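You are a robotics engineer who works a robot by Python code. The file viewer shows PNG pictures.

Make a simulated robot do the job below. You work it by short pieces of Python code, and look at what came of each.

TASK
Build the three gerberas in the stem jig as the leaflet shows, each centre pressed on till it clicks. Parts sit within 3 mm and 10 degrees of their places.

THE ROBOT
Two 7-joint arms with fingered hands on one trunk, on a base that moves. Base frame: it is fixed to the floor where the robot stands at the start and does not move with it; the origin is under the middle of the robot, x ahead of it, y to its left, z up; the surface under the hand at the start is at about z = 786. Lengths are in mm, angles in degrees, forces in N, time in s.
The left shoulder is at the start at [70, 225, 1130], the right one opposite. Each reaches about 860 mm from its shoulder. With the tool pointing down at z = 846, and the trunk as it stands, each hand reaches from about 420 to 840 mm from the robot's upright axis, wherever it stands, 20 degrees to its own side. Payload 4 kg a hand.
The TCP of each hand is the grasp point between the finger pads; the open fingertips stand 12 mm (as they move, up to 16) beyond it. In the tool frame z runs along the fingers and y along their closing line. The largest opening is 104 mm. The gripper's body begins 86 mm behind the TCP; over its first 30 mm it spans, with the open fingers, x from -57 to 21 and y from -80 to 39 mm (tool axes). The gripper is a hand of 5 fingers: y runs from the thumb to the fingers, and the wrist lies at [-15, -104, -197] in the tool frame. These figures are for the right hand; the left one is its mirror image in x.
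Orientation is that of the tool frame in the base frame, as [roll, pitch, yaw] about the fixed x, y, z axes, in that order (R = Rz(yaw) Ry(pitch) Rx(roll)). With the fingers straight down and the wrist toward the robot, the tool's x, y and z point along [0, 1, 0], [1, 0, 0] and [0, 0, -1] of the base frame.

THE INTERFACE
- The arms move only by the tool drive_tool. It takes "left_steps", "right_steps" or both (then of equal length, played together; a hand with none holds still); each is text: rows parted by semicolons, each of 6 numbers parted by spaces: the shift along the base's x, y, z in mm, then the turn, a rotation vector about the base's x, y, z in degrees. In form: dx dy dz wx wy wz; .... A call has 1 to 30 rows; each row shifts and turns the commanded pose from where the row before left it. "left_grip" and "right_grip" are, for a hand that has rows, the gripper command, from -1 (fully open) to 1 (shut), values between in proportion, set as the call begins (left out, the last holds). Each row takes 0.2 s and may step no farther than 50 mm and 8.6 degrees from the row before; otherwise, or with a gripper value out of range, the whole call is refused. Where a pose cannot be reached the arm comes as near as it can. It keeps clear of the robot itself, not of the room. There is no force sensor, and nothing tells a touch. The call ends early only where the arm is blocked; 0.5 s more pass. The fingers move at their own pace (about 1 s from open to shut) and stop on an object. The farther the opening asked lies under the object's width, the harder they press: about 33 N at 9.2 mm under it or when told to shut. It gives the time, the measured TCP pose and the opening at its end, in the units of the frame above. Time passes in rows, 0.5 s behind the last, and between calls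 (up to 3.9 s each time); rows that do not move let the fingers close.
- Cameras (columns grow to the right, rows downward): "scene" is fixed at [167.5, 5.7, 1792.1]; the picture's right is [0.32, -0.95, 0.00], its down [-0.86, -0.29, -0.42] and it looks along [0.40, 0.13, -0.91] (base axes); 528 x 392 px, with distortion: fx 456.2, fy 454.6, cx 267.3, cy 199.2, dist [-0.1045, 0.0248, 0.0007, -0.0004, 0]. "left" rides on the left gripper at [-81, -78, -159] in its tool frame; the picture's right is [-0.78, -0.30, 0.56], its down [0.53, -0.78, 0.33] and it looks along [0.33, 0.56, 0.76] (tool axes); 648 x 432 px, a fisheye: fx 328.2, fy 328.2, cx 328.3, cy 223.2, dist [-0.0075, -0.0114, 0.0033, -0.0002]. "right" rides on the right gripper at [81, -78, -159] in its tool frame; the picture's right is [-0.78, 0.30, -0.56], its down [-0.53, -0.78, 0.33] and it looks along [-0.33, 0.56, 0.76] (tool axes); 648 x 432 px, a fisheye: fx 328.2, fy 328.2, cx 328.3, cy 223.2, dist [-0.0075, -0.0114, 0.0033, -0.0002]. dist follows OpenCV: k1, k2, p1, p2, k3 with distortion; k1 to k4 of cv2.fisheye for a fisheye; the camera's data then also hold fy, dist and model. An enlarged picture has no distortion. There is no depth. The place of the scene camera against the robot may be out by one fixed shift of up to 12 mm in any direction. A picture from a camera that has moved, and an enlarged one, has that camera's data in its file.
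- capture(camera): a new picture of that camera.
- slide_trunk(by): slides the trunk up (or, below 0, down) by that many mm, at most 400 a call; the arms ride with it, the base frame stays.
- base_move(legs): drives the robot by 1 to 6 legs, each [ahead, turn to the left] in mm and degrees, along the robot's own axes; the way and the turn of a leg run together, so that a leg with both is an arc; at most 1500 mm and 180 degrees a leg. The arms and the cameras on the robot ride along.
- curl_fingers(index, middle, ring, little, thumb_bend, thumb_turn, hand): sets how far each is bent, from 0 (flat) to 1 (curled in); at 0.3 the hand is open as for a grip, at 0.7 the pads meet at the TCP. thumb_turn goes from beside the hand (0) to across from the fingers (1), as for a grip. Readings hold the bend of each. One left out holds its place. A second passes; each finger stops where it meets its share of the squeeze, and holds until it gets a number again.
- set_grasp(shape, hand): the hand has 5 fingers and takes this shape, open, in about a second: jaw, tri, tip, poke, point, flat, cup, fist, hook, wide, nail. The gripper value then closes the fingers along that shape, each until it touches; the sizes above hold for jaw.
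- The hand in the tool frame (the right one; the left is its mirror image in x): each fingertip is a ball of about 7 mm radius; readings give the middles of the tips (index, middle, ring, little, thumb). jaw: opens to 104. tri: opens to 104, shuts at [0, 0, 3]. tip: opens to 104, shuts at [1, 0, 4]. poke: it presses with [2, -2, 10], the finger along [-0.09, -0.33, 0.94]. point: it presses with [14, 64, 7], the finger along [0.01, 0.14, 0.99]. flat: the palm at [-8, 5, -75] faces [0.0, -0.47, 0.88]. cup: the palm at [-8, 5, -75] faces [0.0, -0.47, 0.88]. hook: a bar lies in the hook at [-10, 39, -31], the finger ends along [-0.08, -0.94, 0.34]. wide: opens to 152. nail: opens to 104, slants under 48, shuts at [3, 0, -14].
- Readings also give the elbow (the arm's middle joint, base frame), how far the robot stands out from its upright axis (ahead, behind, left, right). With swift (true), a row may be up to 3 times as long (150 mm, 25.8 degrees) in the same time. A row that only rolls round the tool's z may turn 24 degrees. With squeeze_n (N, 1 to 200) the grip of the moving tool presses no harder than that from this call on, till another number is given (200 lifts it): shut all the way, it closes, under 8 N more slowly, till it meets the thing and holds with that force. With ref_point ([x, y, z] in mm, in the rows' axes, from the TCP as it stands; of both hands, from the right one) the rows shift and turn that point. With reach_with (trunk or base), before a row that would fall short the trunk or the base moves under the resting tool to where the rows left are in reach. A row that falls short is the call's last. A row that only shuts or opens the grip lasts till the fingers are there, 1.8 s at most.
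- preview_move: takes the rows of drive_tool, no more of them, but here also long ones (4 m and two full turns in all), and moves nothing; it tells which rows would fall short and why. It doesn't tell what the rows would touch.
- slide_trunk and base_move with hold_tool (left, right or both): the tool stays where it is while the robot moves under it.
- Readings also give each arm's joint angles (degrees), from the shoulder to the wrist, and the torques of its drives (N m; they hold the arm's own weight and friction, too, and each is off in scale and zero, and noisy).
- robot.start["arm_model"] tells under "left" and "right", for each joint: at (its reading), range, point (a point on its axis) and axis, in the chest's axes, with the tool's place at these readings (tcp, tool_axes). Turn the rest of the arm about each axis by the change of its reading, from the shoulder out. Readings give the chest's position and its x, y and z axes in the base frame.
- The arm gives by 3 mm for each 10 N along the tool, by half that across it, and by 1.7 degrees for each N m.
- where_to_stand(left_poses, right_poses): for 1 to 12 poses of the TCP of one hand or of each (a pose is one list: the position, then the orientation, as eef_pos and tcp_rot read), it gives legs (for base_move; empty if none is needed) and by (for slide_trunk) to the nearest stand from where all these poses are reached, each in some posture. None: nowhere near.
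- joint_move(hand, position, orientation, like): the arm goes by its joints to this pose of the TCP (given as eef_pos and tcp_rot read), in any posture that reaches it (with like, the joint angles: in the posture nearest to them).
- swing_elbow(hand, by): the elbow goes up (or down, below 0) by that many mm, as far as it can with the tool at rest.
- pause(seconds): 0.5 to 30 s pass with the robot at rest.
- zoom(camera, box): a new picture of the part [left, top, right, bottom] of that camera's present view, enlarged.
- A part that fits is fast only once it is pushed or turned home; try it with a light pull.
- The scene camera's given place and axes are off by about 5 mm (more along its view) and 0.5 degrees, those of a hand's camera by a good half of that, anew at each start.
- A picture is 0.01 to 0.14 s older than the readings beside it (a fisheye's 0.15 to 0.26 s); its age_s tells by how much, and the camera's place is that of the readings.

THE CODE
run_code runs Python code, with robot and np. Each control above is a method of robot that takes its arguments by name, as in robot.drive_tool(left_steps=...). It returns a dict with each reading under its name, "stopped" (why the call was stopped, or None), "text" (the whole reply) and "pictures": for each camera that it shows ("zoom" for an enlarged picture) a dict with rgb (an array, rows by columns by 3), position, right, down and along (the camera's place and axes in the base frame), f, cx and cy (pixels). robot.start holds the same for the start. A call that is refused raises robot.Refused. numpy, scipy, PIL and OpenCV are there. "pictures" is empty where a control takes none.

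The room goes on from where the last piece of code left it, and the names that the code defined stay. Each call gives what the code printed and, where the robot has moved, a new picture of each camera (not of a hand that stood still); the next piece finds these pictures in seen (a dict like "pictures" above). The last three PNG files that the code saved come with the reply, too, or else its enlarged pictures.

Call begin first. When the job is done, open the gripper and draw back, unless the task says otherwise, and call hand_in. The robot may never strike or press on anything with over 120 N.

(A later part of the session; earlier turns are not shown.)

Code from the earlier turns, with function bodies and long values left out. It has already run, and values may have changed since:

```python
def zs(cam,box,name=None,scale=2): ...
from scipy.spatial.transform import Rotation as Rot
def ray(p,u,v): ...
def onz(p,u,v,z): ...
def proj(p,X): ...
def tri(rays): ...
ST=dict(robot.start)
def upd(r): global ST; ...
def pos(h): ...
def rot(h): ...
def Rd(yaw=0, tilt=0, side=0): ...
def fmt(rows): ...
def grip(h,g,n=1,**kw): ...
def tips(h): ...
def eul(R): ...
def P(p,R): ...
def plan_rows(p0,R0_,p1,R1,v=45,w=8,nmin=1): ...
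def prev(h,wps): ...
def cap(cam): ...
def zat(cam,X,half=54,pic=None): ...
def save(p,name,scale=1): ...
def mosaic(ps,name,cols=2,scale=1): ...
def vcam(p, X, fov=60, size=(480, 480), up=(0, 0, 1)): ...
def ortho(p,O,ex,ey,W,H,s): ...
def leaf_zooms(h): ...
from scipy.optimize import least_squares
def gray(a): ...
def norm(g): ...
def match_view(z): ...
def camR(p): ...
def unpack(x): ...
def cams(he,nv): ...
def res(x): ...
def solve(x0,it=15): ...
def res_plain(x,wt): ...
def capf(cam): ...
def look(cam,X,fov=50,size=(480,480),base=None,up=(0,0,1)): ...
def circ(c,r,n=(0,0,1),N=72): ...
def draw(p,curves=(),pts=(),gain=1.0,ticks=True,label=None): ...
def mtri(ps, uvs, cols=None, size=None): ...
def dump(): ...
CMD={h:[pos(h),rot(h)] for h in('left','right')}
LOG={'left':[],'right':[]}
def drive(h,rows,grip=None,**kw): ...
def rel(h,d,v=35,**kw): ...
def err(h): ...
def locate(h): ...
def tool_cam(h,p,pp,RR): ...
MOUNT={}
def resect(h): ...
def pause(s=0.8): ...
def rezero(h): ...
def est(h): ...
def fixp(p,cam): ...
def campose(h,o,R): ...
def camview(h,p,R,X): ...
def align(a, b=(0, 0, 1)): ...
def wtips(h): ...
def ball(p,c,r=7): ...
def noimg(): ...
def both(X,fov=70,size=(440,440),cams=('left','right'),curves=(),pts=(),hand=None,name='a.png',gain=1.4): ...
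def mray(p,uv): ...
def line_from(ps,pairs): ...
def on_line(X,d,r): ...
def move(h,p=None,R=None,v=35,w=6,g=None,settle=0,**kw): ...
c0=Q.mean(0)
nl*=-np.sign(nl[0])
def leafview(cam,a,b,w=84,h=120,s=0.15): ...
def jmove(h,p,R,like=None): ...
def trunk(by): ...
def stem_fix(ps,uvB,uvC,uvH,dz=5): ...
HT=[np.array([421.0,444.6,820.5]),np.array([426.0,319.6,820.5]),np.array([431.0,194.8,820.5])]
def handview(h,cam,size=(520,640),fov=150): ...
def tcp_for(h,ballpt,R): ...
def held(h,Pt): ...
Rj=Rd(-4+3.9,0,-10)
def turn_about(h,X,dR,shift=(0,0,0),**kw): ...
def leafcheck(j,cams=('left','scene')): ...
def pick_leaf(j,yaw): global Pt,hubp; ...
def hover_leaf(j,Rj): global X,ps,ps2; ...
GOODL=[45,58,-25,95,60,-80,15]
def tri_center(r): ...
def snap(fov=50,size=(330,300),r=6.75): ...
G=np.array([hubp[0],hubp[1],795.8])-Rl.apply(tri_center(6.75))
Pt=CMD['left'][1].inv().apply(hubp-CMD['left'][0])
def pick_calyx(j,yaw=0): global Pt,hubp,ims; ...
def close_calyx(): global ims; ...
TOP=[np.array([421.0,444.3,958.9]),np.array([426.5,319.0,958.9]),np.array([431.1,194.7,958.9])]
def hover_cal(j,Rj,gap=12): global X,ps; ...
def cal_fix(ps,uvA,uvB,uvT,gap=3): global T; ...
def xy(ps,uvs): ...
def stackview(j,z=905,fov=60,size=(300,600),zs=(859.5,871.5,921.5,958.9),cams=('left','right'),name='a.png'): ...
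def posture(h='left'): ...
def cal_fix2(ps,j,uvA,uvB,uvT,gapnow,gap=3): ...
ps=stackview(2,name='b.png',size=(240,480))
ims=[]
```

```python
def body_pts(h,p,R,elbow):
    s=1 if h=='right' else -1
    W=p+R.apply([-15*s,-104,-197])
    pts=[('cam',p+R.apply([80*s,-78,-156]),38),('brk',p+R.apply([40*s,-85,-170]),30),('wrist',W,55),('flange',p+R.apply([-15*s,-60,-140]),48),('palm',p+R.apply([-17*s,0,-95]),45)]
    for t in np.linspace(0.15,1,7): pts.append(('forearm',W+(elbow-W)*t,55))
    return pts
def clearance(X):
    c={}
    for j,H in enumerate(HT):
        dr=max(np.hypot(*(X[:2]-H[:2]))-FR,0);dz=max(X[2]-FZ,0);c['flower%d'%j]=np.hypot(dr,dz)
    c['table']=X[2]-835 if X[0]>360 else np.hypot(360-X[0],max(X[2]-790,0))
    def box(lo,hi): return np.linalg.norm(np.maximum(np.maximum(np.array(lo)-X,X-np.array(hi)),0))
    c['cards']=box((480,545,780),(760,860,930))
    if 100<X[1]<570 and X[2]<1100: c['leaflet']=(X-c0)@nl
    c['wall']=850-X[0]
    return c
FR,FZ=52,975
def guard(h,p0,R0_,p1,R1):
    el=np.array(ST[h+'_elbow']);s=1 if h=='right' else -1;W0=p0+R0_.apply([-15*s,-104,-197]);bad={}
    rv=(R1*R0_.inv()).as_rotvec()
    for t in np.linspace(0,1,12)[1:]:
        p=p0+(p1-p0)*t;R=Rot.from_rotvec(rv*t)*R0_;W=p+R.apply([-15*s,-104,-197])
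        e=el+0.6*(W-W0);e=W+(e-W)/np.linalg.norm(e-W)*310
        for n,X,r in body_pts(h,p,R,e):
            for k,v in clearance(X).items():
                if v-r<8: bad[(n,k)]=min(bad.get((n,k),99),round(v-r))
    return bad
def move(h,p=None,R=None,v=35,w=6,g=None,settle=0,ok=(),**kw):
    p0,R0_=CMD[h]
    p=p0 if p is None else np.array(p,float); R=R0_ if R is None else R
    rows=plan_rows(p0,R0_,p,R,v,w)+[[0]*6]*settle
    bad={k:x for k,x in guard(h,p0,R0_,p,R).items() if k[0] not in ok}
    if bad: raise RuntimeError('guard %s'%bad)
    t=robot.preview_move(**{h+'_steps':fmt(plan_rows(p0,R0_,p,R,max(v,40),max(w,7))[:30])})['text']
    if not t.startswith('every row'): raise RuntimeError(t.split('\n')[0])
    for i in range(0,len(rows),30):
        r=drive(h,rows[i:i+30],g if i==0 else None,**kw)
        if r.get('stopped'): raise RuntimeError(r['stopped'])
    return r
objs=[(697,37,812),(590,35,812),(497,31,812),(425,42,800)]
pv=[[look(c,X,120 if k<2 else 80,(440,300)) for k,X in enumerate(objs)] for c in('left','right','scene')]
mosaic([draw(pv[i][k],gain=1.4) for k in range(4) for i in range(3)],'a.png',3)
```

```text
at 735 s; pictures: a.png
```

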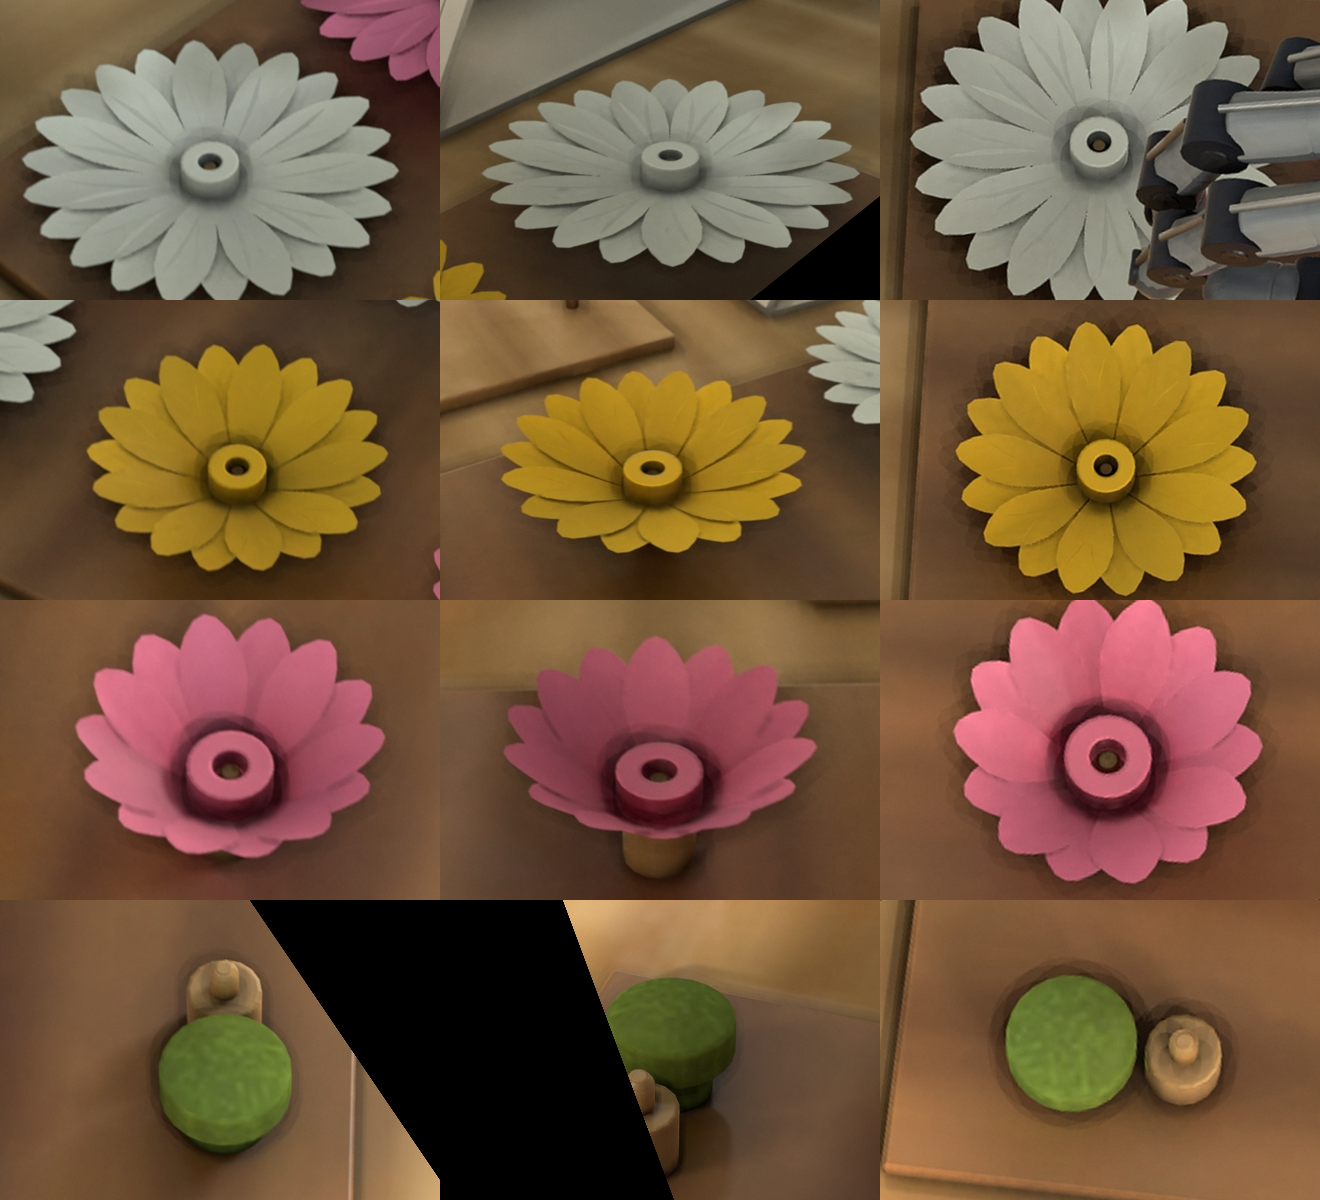

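```python
hubs=[[(210,161),(671,155),(1099,141)],[(237,466),(653,467),(1106,466)],[(230,763),(659,769),(1107,757)]]
rimt=[{0:[(23,160),(194,40),(399,168),(25,196),(389,133),(333,275)],1:[(483,174),(669,79),(858,175),(675,265),(555,246),(792,247)]},
{0:[(87,453),(219,345),(388,455),(220,572),(262,571),(377,413)],1:[(502,451),(635,371),(806,453),(679,552),(559,540),(801,484)]},
{0:[(76,723),(204,613),(384,738),(250,857),(372,685),(120,822)],1:[(504,750),(656,636),(817,745),(793,786),(529,795),(775,669)]}]
RINGDIM=[]
for k in range(3):
    X,e=mtri([pv[i][k] for i in range(3)],hubs[k])
    def f(x): return [np.hypot(*(onz(pv[i][k],u%440,v%300,x[1])-X)[:2])-x[0] for i in rimt[k] for u,v in rimt[k][i]]
    s=least_squares(f,[40,812]);print(X,e,'rim r,z',s.x,np.round(s.fun,1));RINGDIM.append((X,s.x))
print(mtri([pv[i][3] for i in range(3)],[(226,1066),(670,1012),(1072,1038)]))
print('pin',mtri([pv[i][3] for i in range(3)],[(225,967),(640,1073),(1184,1040)]))
```

```text
[701.39  37.56 807.19] [1.86 1.11 0.78] rim r,z [ 51.56 806.28] [-0.9 -2.6  1.3 -0.2  0.1  3.2 -0.4  1.2  0.4 -1.4 -0.9  0.4]
[586.51  33.33 807.49] [1.54 0.9  0.73] rim r,z [ 41.09 813.06] [-1.2 -2.1  0.9  1.1  1.2  0.6 -0.9  1.2  0.8 -1.4 -0.1  0. ]
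[496.4   29.95 807.9 ] [1.21 0.57 0.72] rim r,z [ 28.07 817.79] [-1.3 -1.1  0.7  1.   0.5  0.  -0.8  0.5  0.6 -0.2 -0.4  0.5]
(array([424.43,  47.69, 804.16]), array([1.22, 0.43, 1.01]))
pin (array([426.54,  27.41, 806.1 ]), array([1.4 , 0.5 , 1.05]))
at 735 s; pictures: none, as the robot has not moved
```

```python
RP=[P((701,37,806),Rd(30)),P((705,-75,806),Rd(30)),P((710,-187,806),Rd(30)),P((425,48,800),Rd(20)),P((420,-205,800),Rd(0)),P((421,444,930),Rd(50)),P((421,444,1010),Rd(50)),P((431,195,930),Rd(30)),P((431,195,1010),Rd(30))]
r=robot.where_to_stand(right_poses=RP);print(r['text'])
for o,R in [((480,720,1020),Rd(-85,50)),((520,700,1020),Rd(-95,50)),((330,720,1000),Rd(-70,50)),((300,680,1000),Rd(-55,50))]:
    p,_=campose('left',o,R);print(p,camview('left',p,R,TOP).round().tolist(),robot.where_to_stand(left_poses=[P(p,R)])['text'].replace('\n',' '),guard('left',p,R,p,R))
print(ST['robot x, y, heading'],ST['chest position'],ST['stands out'])
noimg()
```

```text
legs: [[0.0, 45.0], [106.1, 0.0], [0.0, -30.0]]
by: 0.0
[574.81 556.67 982.16] [[528.0, 150.0], [495.0, 144.0], [478.0, 141.0]] legs: [[0.0, 45.0], [318.2, 0.0], [0.0, -45.0]] by: 0.0 {}
[585.01 522.68 982.16] [[524.0, 154.0], [478.0, 157.0], [454.0, 159.0]] legs: [[0.0, 45.0], [318.2, 0.0], [0.0, -45.0]] by: 0.0 {}
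[463.86 586.77 962.16] [[443.0, 175.0], [457.0, 148.0], [465.0, 134.0]] legs: [[0.0, 63.4], [167.7, 0.0], [0.0, -63.4]] by: -100.0 {}
[463.78 585.96 962.16] [[474.0, 160.0], [502.0, 122.0], [517.0, 102.0]] legs: [[0.0, 63.4], [167.7, 0.0], [0.0, -63.4]] by: 0.0 {}
[1.6, 1.4, 0.0] [0.0, -0.1, 1239.7] [659.0, 270.0, 618.0, 412.0]
at 735 s; pictures: scene, a.png
```

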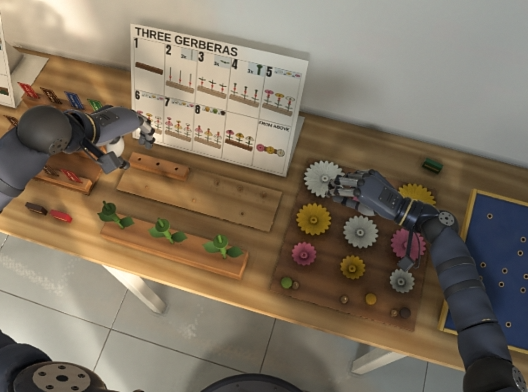

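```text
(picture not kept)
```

```python
AM=robot.start['arm_model']
def fk(h,q):
    m=AM[h];R=np.eye(3);t=np.zeros(3);pts=[]
    for i in range(7):
        a=np.array(m['axis'][i]);a=a/np.linalg.norm(a);c=np.array(m['point'][i]);pts.append(R@c+t)
        Ri=Rot.from_rotvec(a*np.radians(q[i]-m['at'][i])).as_matrix()
        t=t+R@(c-Ri@c);R=R@Ri
    return R@np.array(m['tcp'])+t,R@np.array(m['tool_axes']).T,pts
def ik(h,p,R,base,q0):
    B=Rot.from_euler('z',base[2],degrees=True);pl=B.inv().apply(np.array(p,float)-[base[0],base[1],base[3]]);Rl=(B.inv()*R).as_matrix()
    rg=np.array(AM[h]['range']);mid=rg.mean(1);hf=(rg[:,1]-rg[:,0])/2
    def f(q):
        a,b,_=fk(h,q);U,_,Vt=np.linalg.svd(b@Rl.T)
        return np.concatenate([a-pl,Rot.from_matrix(U@Vt).as_rotvec()*300,0.6*((q-mid)/hf)**3])
    s=least_squares(f,np.clip(q0,rg[:,0]+1,rg[:,1]-1),bounds=(rg[:,0],rg[:,1]),max_nfev=60)
    e=np.linalg.norm(s.fun[:6]);mar=np.minimum(s.x-rg[:,0],rg[:,1]-s.x)
    return e,s.x,mar.min(),B.apply(fk(h,s.x)[2][3])+[base[0],base[1],base[3]]
GOODR=[70,35,-55,95,45,-85,50]
print(fk('right',ST['right_joint angles'])[0]+ST['chest position'],pos('right'))
RPp=[((701,37,806),Rd(30)),((710,-187,806),Rd(30)),((590,-190,812),Rd(30)),((425,48,800),Rd(20)),((420,-205,800),Rd(0)),((421,444,930),Rd(50)),((421,444,1010),Rd(50)),((431,195,930),Rd(40)),((431,195,1010),Rd(40))]
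for base in [(0,0,25,1235),(0,0,35,1235),(0,100,20,1235),(0,150,10,1235)]:
    print(base,[(round(e),round(m),int(q[3])) for e,q,m,el in [ik('right',p,R,base,GOODR) for p,R in RPp]])
    for o,R in [((200,680,1000),Rd(-40,50)),((280,700,1010),Rd(-55,45)),((330,720,1020),Rd(-65,40))]:
        p,_=campose('left',o,R);e,q,m,el=min([ik('left',p,R,base,q0) for q0 in(GOODL,[15,37,-2,79,125,-65,-87],[20,60,0,70,-60,70,100])],key=lambda t:t[0]-t[2]*0.01)
        print('   ',p,camview('left',p,R,TOP).round().tolist(),round(e),round(m),q.round(),el.round())
```

```text
[606.92   3.27 924.29] [606.6   3.6 924.7]
(0, 0, 25, 1235) [(0, 59, 74), (0, 68, 76), (0, 39, 104), (0, 21, 122), (0, 10, 133), (0, 9, 58), (0, 9, 62), (0, 27, 116), (0, 24, 119)]
    [382.54 631.55 962.16] [[464.0, 155.0], [510.0, 112.0], [538.0, 86.0]] 5 5 [  60.   38.   -9.    7.  110. -101. -108.] [  99.  514. 1120.]
    [441.51 609.19 957.4 ] [[453.0, 146.0], [481.0, 108.0], [496.0, 87.0]] 48 5 [  66.   32.  -20.    7.  108. -102. -109.] [ 138.  499. 1136.]
    [471.08 607.25 953.04] [[445.0, 130.0], [456.0, 98.0], [462.0, 81.0]] 80 5 [  70.   30.  -48.    7.  126. -102. -112.] [ 157.  490. 1149.]
(0, 0, 35, 1235) [(0, 60, 83), (0, 62, 81), (0, 36, 108), (0, 15, 128), (0, 9, 135), (0, 23, 72), (0, 24, 75), (0, 19, 124), (0, 16, 128)]
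    [382.54 631.55 962.16] [[464.0, 155.0], [510.0, 112.0], [538.0, 86.0]] 25 5 [  64.   27.  -18.    7.  112.  -96. -108.] [  73.  500. 1124.]
    [441.51 609.19 957.4 ] [[453.0, 146.0], [481.0, 108.0], [496.0, 87.0]] 71 5 [  70.   22.  -42.    7.  125.  -97. -109.] [ 109.  484. 1140.]
    [471.08 607.25 953.04] [[445.0, 130.0], [456.0, 98.0], [462.0, 81.0]] 104 5 [  73.   19.  -49.    7.  123.  -98. -111.] [ 127.  475. 1153.]
(0, 100, 20, 1235) [(0, 63, 74), (0, 63, 64), (0, 49, 95), (0, 16, 128), (0, 17, 126), (0, 21, 82), (0, 21, 85), (0, 16, 127), (0, 13, 131)]
    [382.54 631.55 962.16] [[464.0, 155.0], [510.0, 112.0], [538.0, 86.0]] 0 46 [ 19.  58. -20.  67. -29.  69.  81.] [ -32.  620. 1069.]
    [441.51 609.19 957.4 ] [[453.0, 146.0], [481.0, 108.0], [496.0, 87.0]] 0 29 [ 48.  46. -42.  43. -37.  86.  80.] [  85.  615. 1088.]
    [471.08 607.25 953.04] [[445.0, 130.0], [456.0, 98.0], [462.0, 81.0]] 8 5 [  67.   30.  -44.    7.  126. -105. -111.] [ 196.  572. 1135.]
(0, 150, 10, 1235) [(0, 54, 65), (0, 46, 48), (0, 59, 85), (0, 19, 124), (0, 24, 120), (0, 17, 84), (0, 17, 88), (0, 18, 126), (0, 14, 129)]
    [382.54 631.55 962.16] [[464.0, 155.0], [510.0, 112.0], [538.0, 86.0]] 0 48 [-18.  58.  14.  85. -29.  62.  82.] [ -52.  655. 1065.]
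    [441.51 609.19 957.4 ] [[453.0, 146.0], [481.0, 108.0], [496.0, 87.0]] 0 41 [ 18.  60. -18.  69. -34.  74.  84.] [  50.  673. 1077.]
    [471.08 607.25 953.04] [[445.0, 130.0], [456.0, 98.0], [462.0, 81.0]] 0 30 [ 41.  55. -38.  53. -38.  85.  82.] [ 123.  668. 1095.]
at 735 s; pictures: none, as the robot has not moved
```

```python
move('left',(480,380,1160),Rd(-15))
p=CMD['right'][0];move('right',[p[0]-30,p[1]-40,1050],Rd(60,40));move('right',(520,-150,1160),Rd(20,20));pause()
print(ST['right_joint angles'],ST['right_elbow'],ST['left_elbow'],ST['stands out'])
r=upd(robot.base_move(legs=[[0,-40],[-100,0],[0,80],[100,0],[0,-25]]));upd(robot.pause(seconds=1.5))
print(ST['robot x, y, heading'],ST['chest position'],ST['chest axes'],pos('left'),pos('right'))
for h in CMD: CMD[h]=[pos(h),rot(h)];LOG[h]=[]
noimg()
```

```text
[151.3, 43.2, -147.0, 129.7, 49.1, -32.4, 90.5] [203.6, -441.5, 1449.1] [151.3, 542.3, 1188.8] [564.0, 270.0, 616.0, 520.0]
[3.0, 131.2, 15.2] [1.5, 129.3, 1239.5] [[0.9661, 0.2582, -0.0001], [-0.2582, 0.9661, 0.0], [0.0001, 0.0001, 1.0]] [ 368.   619.9 1161.9] [ 541.4  119.7 1162.1]
at 751 s; pictures: scene, right, left, a.png
```

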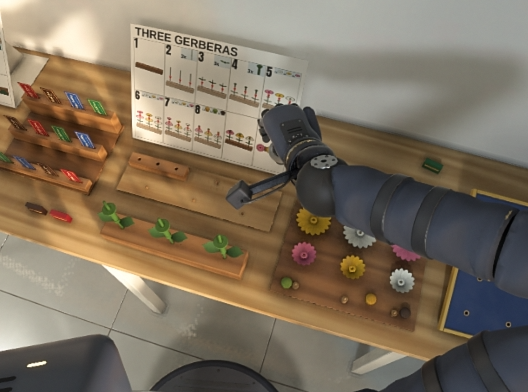

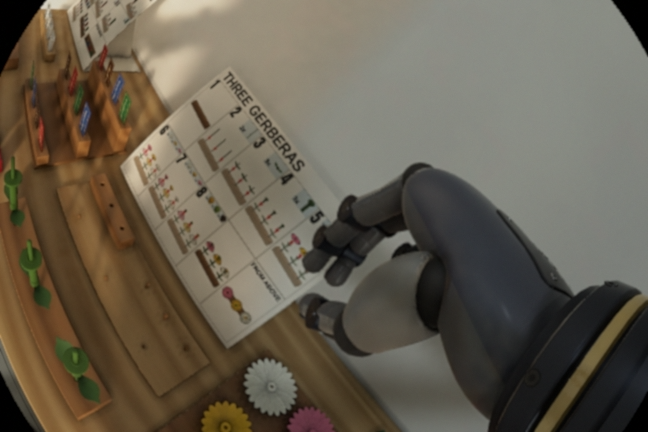

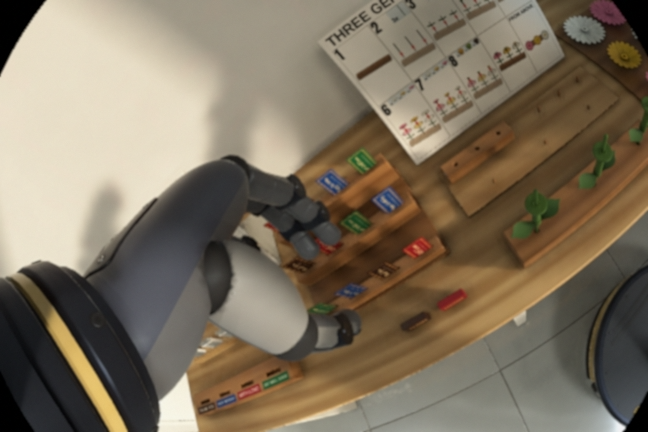

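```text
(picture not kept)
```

```python
jmove('right',(540,30,1160),Rd(25,0),like=GOODR)
for p_,R_ in [((560,100,1080),Rd(30,20)),((560,140,1060),Rd(40,15)),((540,100,1060),Rd(25,25))]:
    move('right',p_,R_);pause();p,R,b=resect('right');print('right true-cmd',p-CMD['right'][0],(R*CMD['right'][1].inv()).as_rotvec(degrees=True),'read-cmd',err('right'))
OBS=campose('left',(230,690,1010),Rd(-48,48))
grip('left',0.8)
move('left',OBS[0]+[0,0,130],OBS[1]);pause();print(ST['left_joint angles'],ST['left_elbow'])
move('left',*OBS);pause();print(ST['left_joint angles'],ST['left_elbow'])
p,R,b=resect('left');print('left true-cmd',p-CMD['left'][0],(R*CMD['left'][1].inv()).as_rotvec(degrees=True),'read-cmd',err('left'));noimg()
```

```text
jmove err [ 0.2  -0.2   0.3   0.08 -0.18 -0.1 ] [71.6, 57.0, -44.2, 121.7, 68.8, -95.5, 43.5] [372.9, -280.4, 1193.9]
right true-cmd [-1.34 -0.44  0.23] [-0.15 -0.02  0.18] read-cmd [-0.9  -0.7  -0.3  -0.08 -0.05  0.1 ]
right true-cmd [ 0.49 -0.11  0.51] [-0.18 -0.01 -0.06] read-cmd [-0.8   0.7  -0.1  -0.14  0.01 -0.2 ]
right true-cmd [ 0.1  -0.36  0.05] [ 0.08 -0.05  0.18] read-cmd [ 0.3  -0.7   0.4   0.04 -0.09  0.3 ]
[16.6, 72.2, -13.4, 83.9, 156.4, -65.0, -85.5] [-24.6, 677.6, 1143.8]
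[11.6, 54.5, -6.2, 71.8, 140.8, -73.9, -92.8] [0.2, 638.1, 1055.4]
left true-cmd [-1.55  0.45 -0.27] [-0.11 -0.11  0.1 ] read-cmd [-2.26  0.72 -1.01 -0.15 -0.13  0.1 ]
at 769 s; pictures: scene, right, left, a.png
```

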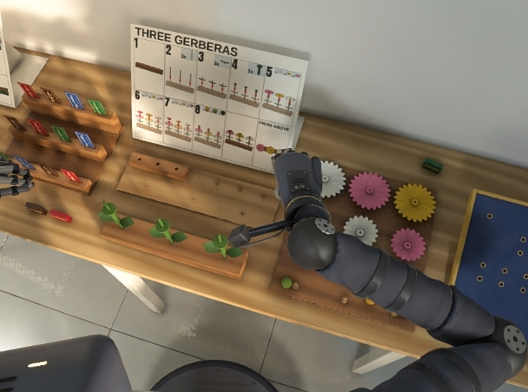

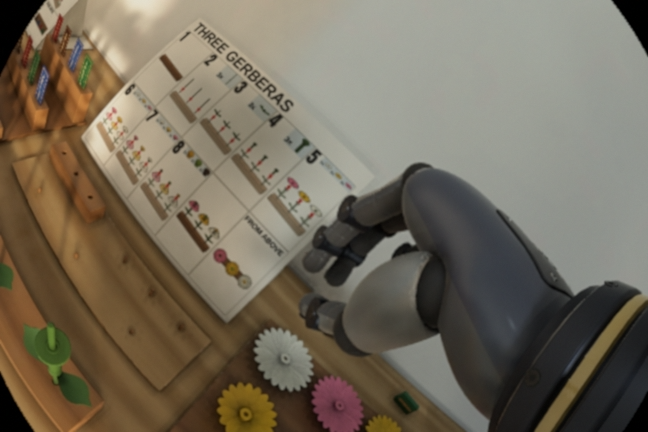

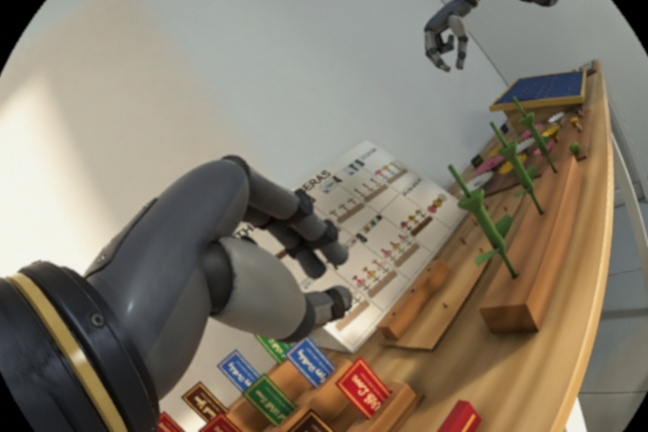

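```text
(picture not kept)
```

```python
CMD['left']=[CMD['left'][0]+[-1.7,0.5,-0.5],Rot.from_rotvec([-0.12,-0.12,0.1],degrees=True)*CMD['left'][1]];LOG['left']=[]
from scipy.ndimage import map_coordinates, gaussian_filter
from scipy.optimize import minimize
def edge_img(p,s=1.2):
    g=np.log(p['rgb'].astype(float).sum(2)+20);return gaussian_filter(g,s)
def ring_score(p,g,C,n,radii,d=0.35):
    t=0
    for r,sg,w in radii:
        a=proj(p,circ(C,r-d,n,90));b=proj(p,circ(C,r+d,n,90))
        v=map_coordinates(g,[b[:,1],b[:,0]],order=1,mode='nearest')-map_coordinates(g,[a[:,1],a[:,0]],order=1,mode='nearest')
        v=np.abs(v) if sg==0 else sg*v
        t+=w*np.mean(np.tanh(v/0.15))
    return t
def find_circle(p,C0,radii,n=(0,0,1),span=5,step=0.5):
    g=edge_img(p);C0=np.array(C0,float);best=None
    for dx in np.arange(-span,span+.01,step):
        for dy in np.arange(-span,span+.01,step):
            s=ring_score(p,g,C0+[dx,dy,0],n,radii,0.5)
            if best is None or s>best[0]: best=(s,dx,dy)
    r=minimize(lambda x:-ring_score(p,g,C0+[x[0],x[1],0],n,radii),best[1:],method='Nelder-Mead',options=dict(xatol=0.02,fatol=1e-4,initial_simplex=np.array(best[1:])+np.array([[0,0],[.3,0],[0,.3]])))
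    return C0+[r.x[0],r.x[1],0],-r.fun
HUB=[(3.45,1,1.0),(7.9,-1,0.7)]
RING0={'WL':(700,37),'PL':(704.5,-75),'YL':(709,-187),'YM':(586,33),'WM':(590.5,-79),'PM':(595,-191),'PS':(496,30),'YS':(500.5,-82),'WS':(505,-194)}
CEN0={'G':(424.4,47.7),'O':(436,-122),'B':(424,-214)}
rv_=[];cvw=[]
for p_,R_ in [((600,-190,960),Rd(10,0)),((470,-200,960),Rd(10,10)),((640,-60,960),Rd(-30,-5))]:
    move('right',p_,R_);pause();b=capf('right')
    rv_.append({k:look('right',(x,y,807.7),36,(216,216),b) for k,(x,y) in RING0.items()})
    cvw.append({k:look('right',(x,y,800),70,(300,300),b) for k,(x,y) in CEN0.items()})
ims=[];RF=[]
for v in rv_:
    f={}
    for k,p in v.items():
        C,s=find_circle(p,p['X'],HUB,span=4);f[k]=(C,s);ims.append(draw(p,[circ(C,3.45,N=16),circ(C,7.9,N=24)],gain=1.3,label='%s %.2f'%(k,s)))
    RF.append(f)
mosaic(ims,'a.png',9,0.66)
for k in RING0: print(k,[(np.round(f[k][0][:2],1).tolist(),round(f[k][1],2)) for f in RF])
```

```text
not in view right [424.4  47.7 800. ]
not in view right [ 424. -214.  800.]
not in view right [496.   30.  807.7]
not in view right [424.4  47.7 800. ]
not in view right [ 436. -122.  800.]
WL [([702.4, 37.6], np.float64(1.68)), ([701.7, 36.8], np.float64(1.59)), ([702.9, 37.2], np.float64(1.69))]
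PL [([706.6, -74.2], np.float64(1.69)), ([706.4, -74.9], np.float64(1.61)), ([707.2, -74.4], np.float64(1.68))]
YL [([710.8, -185.8], np.float64(1.68)), ([710.8, -186.7], np.float64(1.63)), ([708.6, -183.6], np.float64(0.22))]
YM [([587.6, 33.0], np.float64(1.7)), ([587.1, 32.2], np.float64(1.69)), ([588.5, 32.9], np.float64(1.7))]
WM [([591.8, -78.6], np.float64(1.7)), ([591.4, -79.5], np.float64(1.69)), ([592.6, -78.7], np.float64(1.7))]
PM [([596.1, -190.2], np.float64(1.7)), ([595.8, -191.2], np.float64(1.69)), ([596.8, -186.4], np.float64(0.21))]
PS [([497.8, 29.6], np.float64(1.7)), ([497.2, 28.7], np.float64(1.7)), ([495.8, 27.0], np.float64(0.0))]
YS [([502.1, -82.2], np.float64(1.7)), ([501.6, -83.0], np.float64(1.7)), ([502.7, -82.4], np.float64(1.7))]
WS [([506.4, -193.6], np.float64(1.7)), ([505.9, -194.6], np.float64(1.7)), ([507.1, -193.7], np.float64(1.69))]
at 778 s; pictures: scene, right, a.png
```

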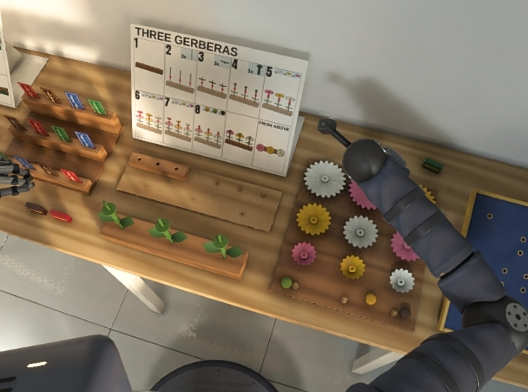

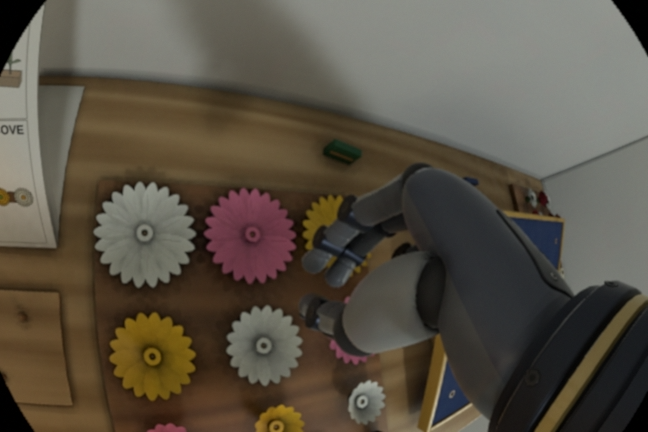

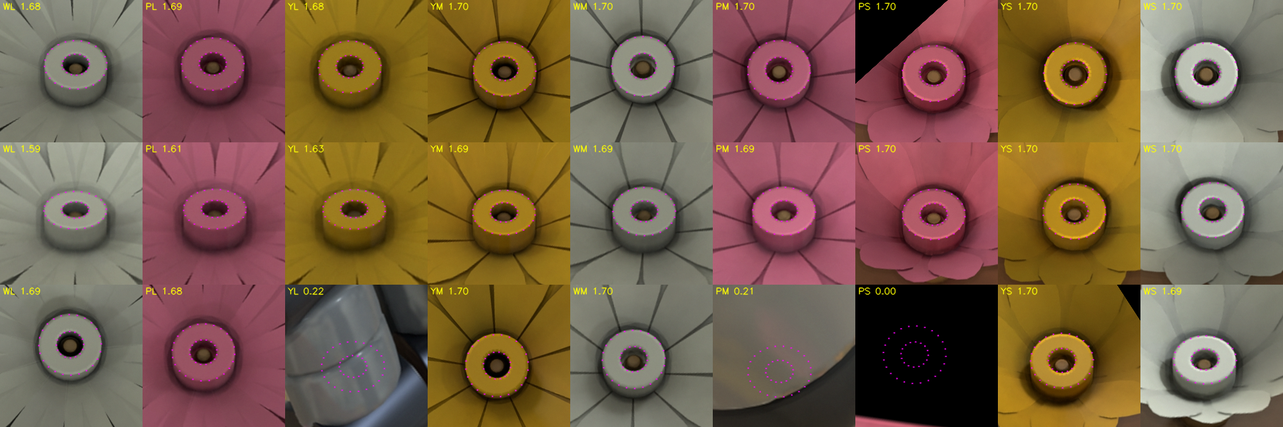

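```python
RING={}
for k in RING0:
    g_=[(f[k][0]-off) for f,off in zip(RF,[np.array([0.05,0.35,0]),np.array([-0.45,-0.5,0]),np.array([0.6,0.15,0])]) if f[k][1]>1.3];RING[k]=np.mean(g_,0)
print(RING);rezero('right')
RIM={'L':(51.5,-1.2),'M':(41.1,5.5),'S':(28.1,10.1)}
k='PL';Rr=Rd(40)
move('right',RING[k]+[0,0,70],Rr,g=-1);pause();print(tips('right')[[0,1,4]].tolist(),ST['right_bend'])
upd(robot.curl_fingers(hand='right',index=0.24,middle=0.25,thumb_bend=0.24));pause();print(tips('right').tolist(),ST['right_bend'],ST['right_opening'])
grip('right',-0.7,squeeze_n=5);pause();print(tips('right').tolist(),ST['right_bend'])
upd(robot.curl_fingers(hand='right',index=0.24,middle=0.25,thumb_bend=0.24));pause();print(tips('right')[[0,1,4]].tolist(),ST['right_bend'],ST['right_joint angles']);noimg()
```

```text
{'WL': array([702.27,  37.19, 807.7 ]), 'PL': array([706.65, -74.49, 807.7 ]), 'YL': array([ 711.04, -186.17,  807.7 ]), 'YM': array([587.68,  32.72, 807.7 ]), 'WM': array([591.87, -78.95, 807.7 ]), 'PM': array([ 596.13, -190.63,  807.7 ]), 'PS': array([497.73,  29.2 , 807.7 ]), 'YS': array([502.05, -82.54, 807.7 ]), 'WS': array([ 506.38, -193.98,  807.7 ])}
rezero right 7 [-0.61 -0.02 -0.4  -0.06 -0.01 -0.01] [0.66 0.61 0.62 0.1  0.09 0.17]
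[[8.7, 58.6, 2.8], [-9.0, 58.6, 4.5], [-0.1, -58.9, 0.9]] [0.3, 0.3, 0.95, 0.96, 0.34, 0.97]
[[7.2, 65.3, -0.7], [-11.3, 67.9, 3.2], [-25.3, -7.5, -56.6], [-37.3, -7.6, -61.9], [-0.2, -64.0, -0.4]] [0.25, 0.25, 0.95, 0.96, 0.3, 0.97] 114.6
[[7.9, 51.2, 5.1], [-8.8, 47.2, 5.2], [-24.1, -6.7, -58.8], [-35.7, -8.2, -64.2], [0.4, -45.1, 4.9]] [0.34, 0.39, 0.97, 0.98, 0.37, 0.99]
[[5.8, 56.3, 3.9], [-11.5, 66.9, 3.2], [-2.2, -63.7, -0.5]] [0.31, 0.25, 0.96, 0.97, 0.26, 0.98] [55.4, 55.7, -64.2, 71.9, 83.2, -44.8, -16.5]
at 789 s; pictures: scene, right, a.png
```

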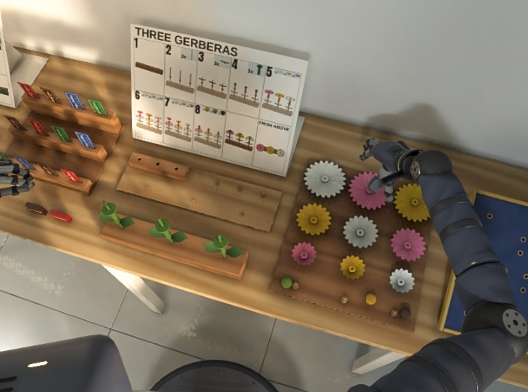

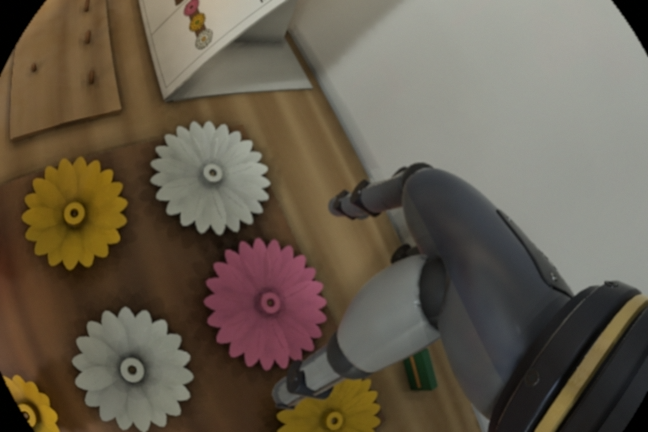

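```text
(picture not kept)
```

```python
for i in range(3):
    pause(0.7);print(tips('right')[[0,1,4]].tolist(),ST['right_bend'])
grip('right',-1,squeeze_n=200);pause();print('open',tips('right')[[0,1,4]].tolist(),ST['right_bend'])
upd(robot.curl_fingers(hand='right',index=0.24,middle=0.25,thumb_bend=0.24))
for i in range(3):
    pause(0.7);print(tips('right')[[0,1,4]].tolist(),ST['right_bend'])
grip('right',-0.7,squeeze_n=5)
for i in range(4):
    pause(0.7);print('g-.7',tips('right')[[0,1,4]].tolist(),ST['right_bend'])
noimg()
```

```text
[[6.2, 51.4, 5.2], [-11.5, 66.9, 3.2], [-2.2, -63.7, -0.5]] [0.34, 0.25, 0.96, 0.97, 0.26, 0.98]
[[5.8, 48.7, 5.8], [-11.5, 66.9, 3.2], [-2.2, -63.7, -0.5]] [0.35, 0.25, 0.96, 0.97, 0.26, 0.98]
[[6.7, 50.4, 5.1], [-11.5, 66.9, 3.2], [-2.2, -63.7, -0.5]] [0.35, 0.25, 0.96, 0.97, 0.26, 0.98]
open [[9.3, 57.9, 2.6], [-8.6, 58.7, 4.6], [-0.4, -59.5, 2.2]] [0.3, 0.3, 0.95, 0.96, 0.33, 0.97]
[[6.3, 65.0, -0.2], [-10.6, 68.1, 2.4], [0.2, -65.6, 0.3]] [0.25, 0.25, 0.95, 0.96, 0.15, 0.97]
[[6.6, 66.5, -0.1], [-10.6, 68.1, 2.4], [0.2, -65.6, 0.3]] [0.25, 0.25, 0.95, 0.96, 0.15, 0.97]
[[6.6, 66.5, -0.1], [-10.6, 68.1, 2.4], [0.2, -65.6, 0.3]] [0.25, 0.25, 0.95, 0.96, 0.15, 0.97]
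g-.7 [[9.0, 51.2, 4.3], [-9.5, 50.9, 4.0], [0.0, -52.3, 2.9]] [0.36, 0.36, 0.95, 0.96, 0.36, 0.98]
g-.7 [[9.0, 51.2, 4.3], [-9.5, 50.9, 4.0], [0.0, -52.3, 2.9]] [0.36, 0.36, 0.95, 0.96, 0.36, 0.98]
g-.7 [[9.0, 51.2, 4.3], [-9.5, 50.9, 4.0], [0.0, -52.3, 2.9]] [0.36, 0.36, 0.95, 0.96, 0.36, 0.98]
g-.7 [[9.0, 51.2, 4.3], [-9.5, 50.9, 4.0], [0.0, -52.3, 2.9]] [0.36, 0.36, 0.95, 0.96, 0.36, 0.98]
at 799 s; pictures: scene, right, a.png
```

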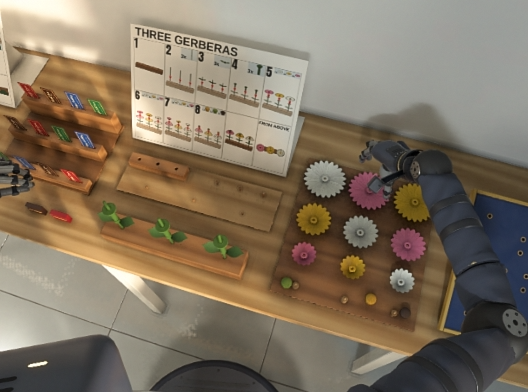

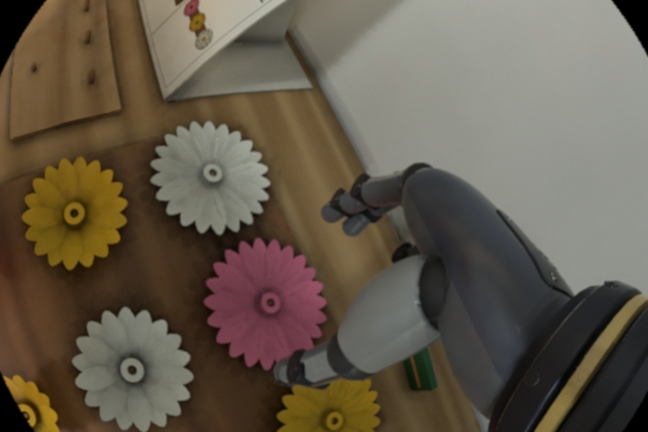

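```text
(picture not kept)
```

```python
def openL():
    grip('right',-1,squeeze_n=200);upd(robot.curl_fingers(hand='right',index=0.24,middle=0.26,thumb_bend=0.24));pause(0.5)
def ring_down(k,yaw,dz=-0.5):
    global Pt,Rr,G
    r,h=RIM[k[1]];Rr=Rd(yaw);c=tri_center(r);c[0]=0;c[2]=3.2 if k[1]=='L' else 3.6
    G=RING[k]+[0,0,h+dz]-Rr.apply(c)
    p=CMD['right'][0];move('right',[G[0],G[1],max(p[2],880)],Rr)
    if k[1]=='L': openL()
    else: grip('right',1-2*(2*r+13)/104,squeeze_n=200)
    move('right',G+[0,0,25],Rr,v=25);pause(0.5);t=tips('right');assert min(t[0,1],t[1,1],-t[4,1])>r+9,t
    move('right',G,Rr,v=5);pause()
    Pt=CMD['right'][1].inv().apply(RING[k]-CMD['right'][0])
def ring_view(k,fov=None,size=(520,440)):
    r,h=RIM[k[1]];X=held('right',Pt);p=look('right',X,fov or 2*r+45,size)
    return draw(p,[circ(X,7.9,N=24),circ(X+[0,0,h],r)]+[ball(p,c) for c in wtips('right')[[0,1,4]]],gain=1.3)
ring_down('PL',40);ims=[ring_view('PL')]
p=look('left',RING['PL'],160,(520,440));ims.append(draw(p,gain=1.3));mosaic(ims,'a.png')
```

```text
at 810 s; pictures: scene, right, a.png
```

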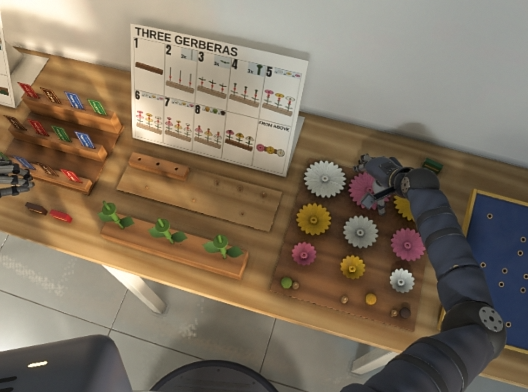

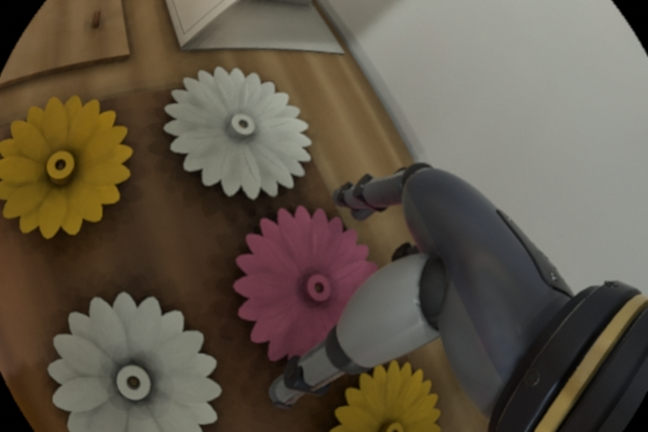

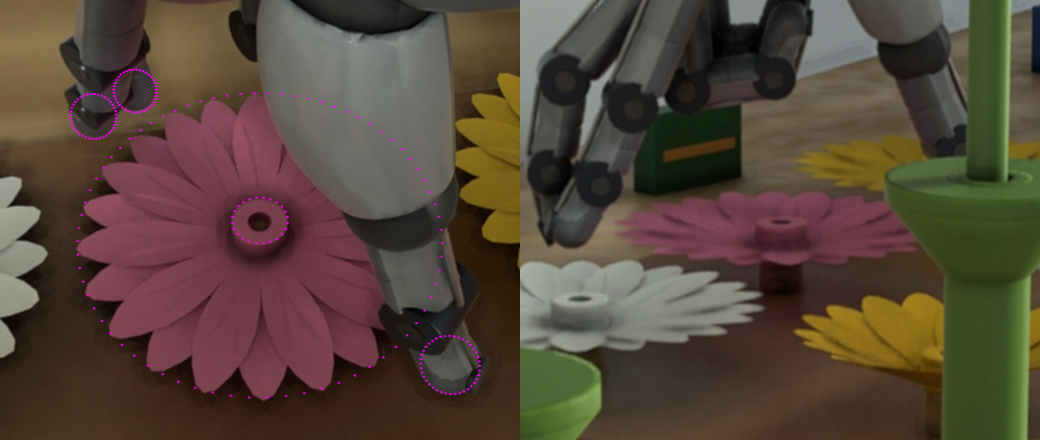

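```python
def two(k):
    p=look('left',held('right',Pt),160,(420,300));return [ring_view(k,size=(420,300)),draw(p,gain=1.3)]
grip('right',-0.75,squeeze_n=6);pause(1.0);print(tips('right')[[0,1,4]].tolist());ims=two('PL')
rel('right',(0,0,3),v=2);pause(1);ims+=two('PL');print(tips('right')[[0,1,4]].tolist())
pause(5);ims+=two('PL');print(tips('right')[[0,1,4]].tolist())
mosaic(ims[0::2]+ims[1::2],'a.png',3)
```

```text
[[7.9, 55.4, 4.6], [-8.9, 54.5, 4.1], [0.7, -55.0, 2.9]]
[[7.9, 55.4, 4.6], [-8.9, 54.5, 4.1], [0.1, -55.4, 2.8]]
[[7.9, 55.4, 4.6], [-8.9, 54.5, 4.1], [0.1, -55.4, 2.8]]
at 819 s; pictures: scene, right, a.png
```

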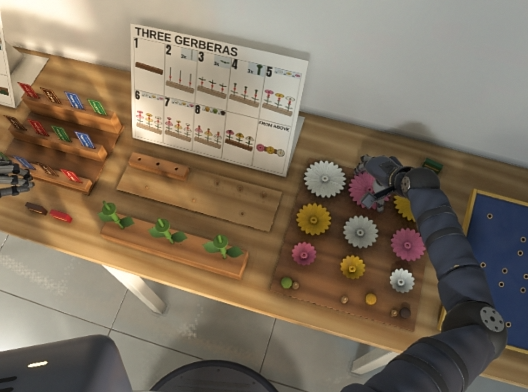

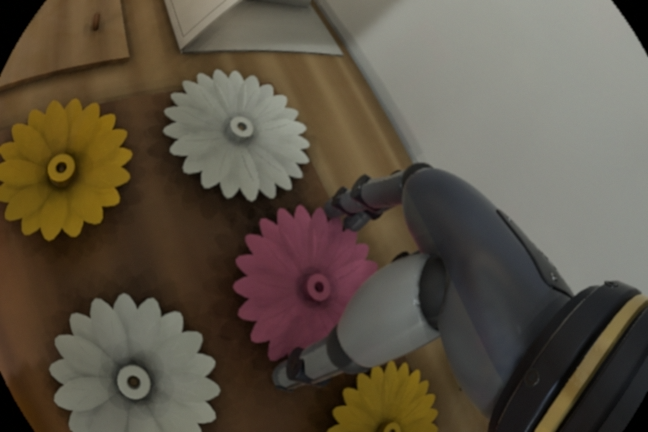

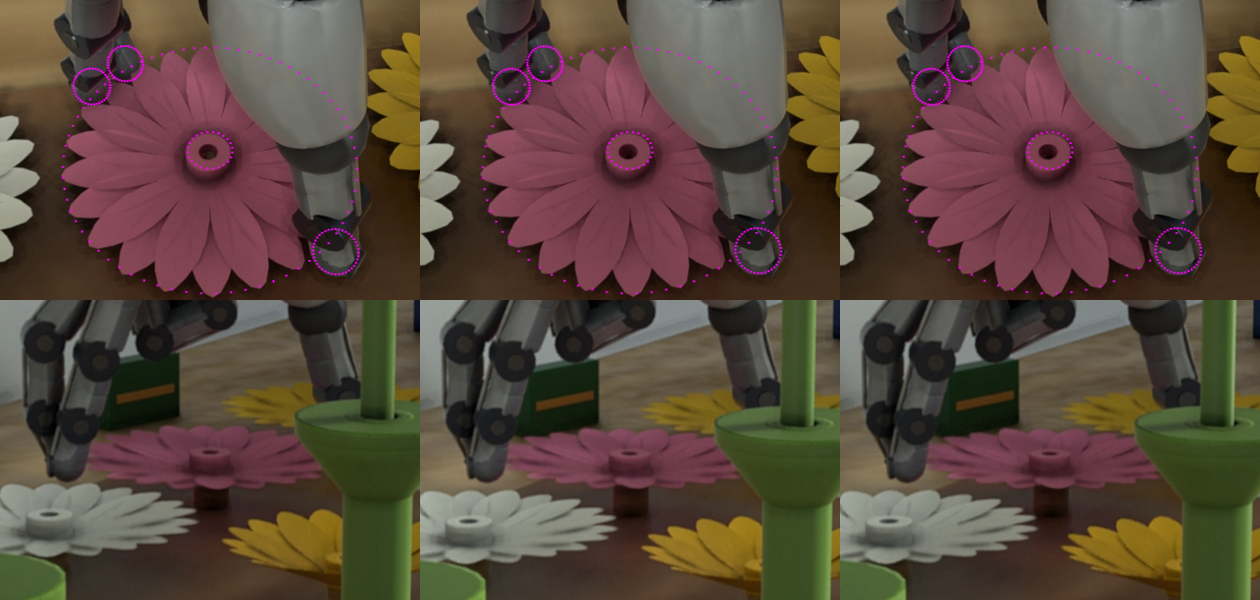

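```python
HB=9.0
def hub_in_hand(k):
    global Pt
    X=held('right',Pt);p=look('right',X,36,(288,288));C,s=find_circle(p,X,HUB,span=4)
    pe,Re=est('right');Pt=Re.inv().apply(C-pe);print('hub moved',C-X,'score',round(s,2))
    return draw(p,[circ(C,3.45,N=16),circ(C,7.9,N=24)],gain=1.3)
def ring_carry(k,j,yaw=50):
    global ps,Rj
    Rj=Rd(yaw);rel('right',(0,0,20),v=4)
    p=CMD['right'][0];move('right',[p[0]-20,p[1],1000],Rj,v=22)
    a=Rj.apply(MOUNT['right'][0]);a[2]=0;a/=np.linalg.norm(a)
    q=TOP[j]-a*55+[0,0,36]-Rj.apply(Pt)
    move('right',[560,(p[1]+q[1])/2,1005],Rj,v=22);move('right',q,Rj,v=20);pause()
    im=hub_in_hand(k)
    ps=both(TOP[j],24,(288,288),cams=('right','left'),name=None)
    mosaic([draw(p,pts=[TOP[j]],gain=1.4) for p in ps]+[im],'a.png',3);print(ST['right_joint angles'])
ring_carry('PL',0)
```

```text
hub moved [ 2.43 -2.9   0.  ] score 0.36
[75.2, -3.0, -79.3, 79.0, 47.1, -71.7, 46.7]
at 830 s; pictures: scene, right, a.png
```

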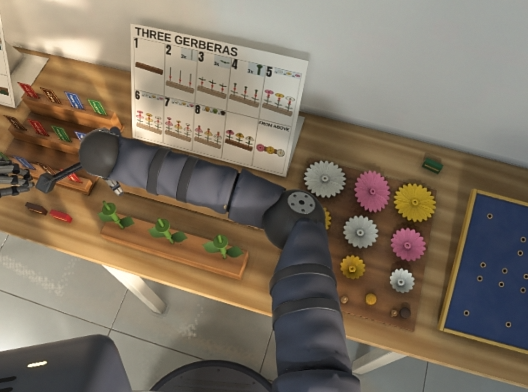

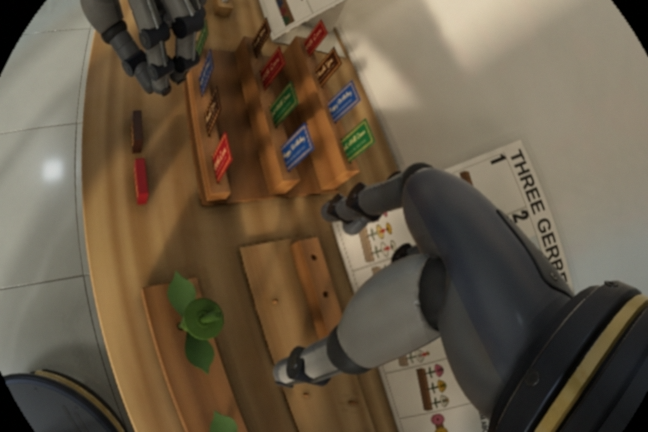

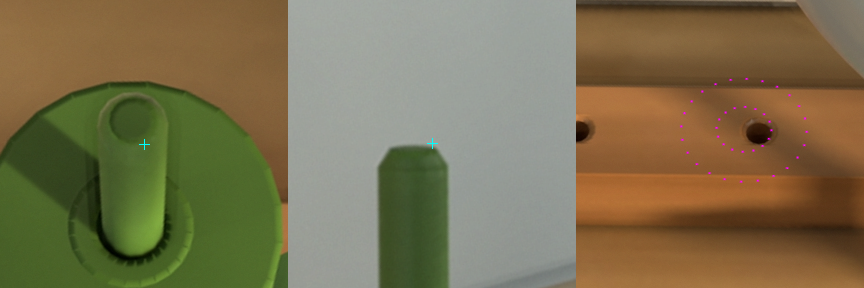

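```python
print(tips('right')[[0,1,4]].tolist())
move('right',[560,200,1005],Rd(45));move('right',(690,-100,930),Rd(30));pause()
ps=both(RING['PL'],150,(440,400),cams=('right','left','scene'),curves=[circ(RING['PL'],7.9,N=24)])
```

```text
[[8.1, 52.0, 4.9], [-9.3, 52.7, 4.0], [-0.1, -53.0, 3.5]]
at 835 s; pictures: scene, right, a.png
```

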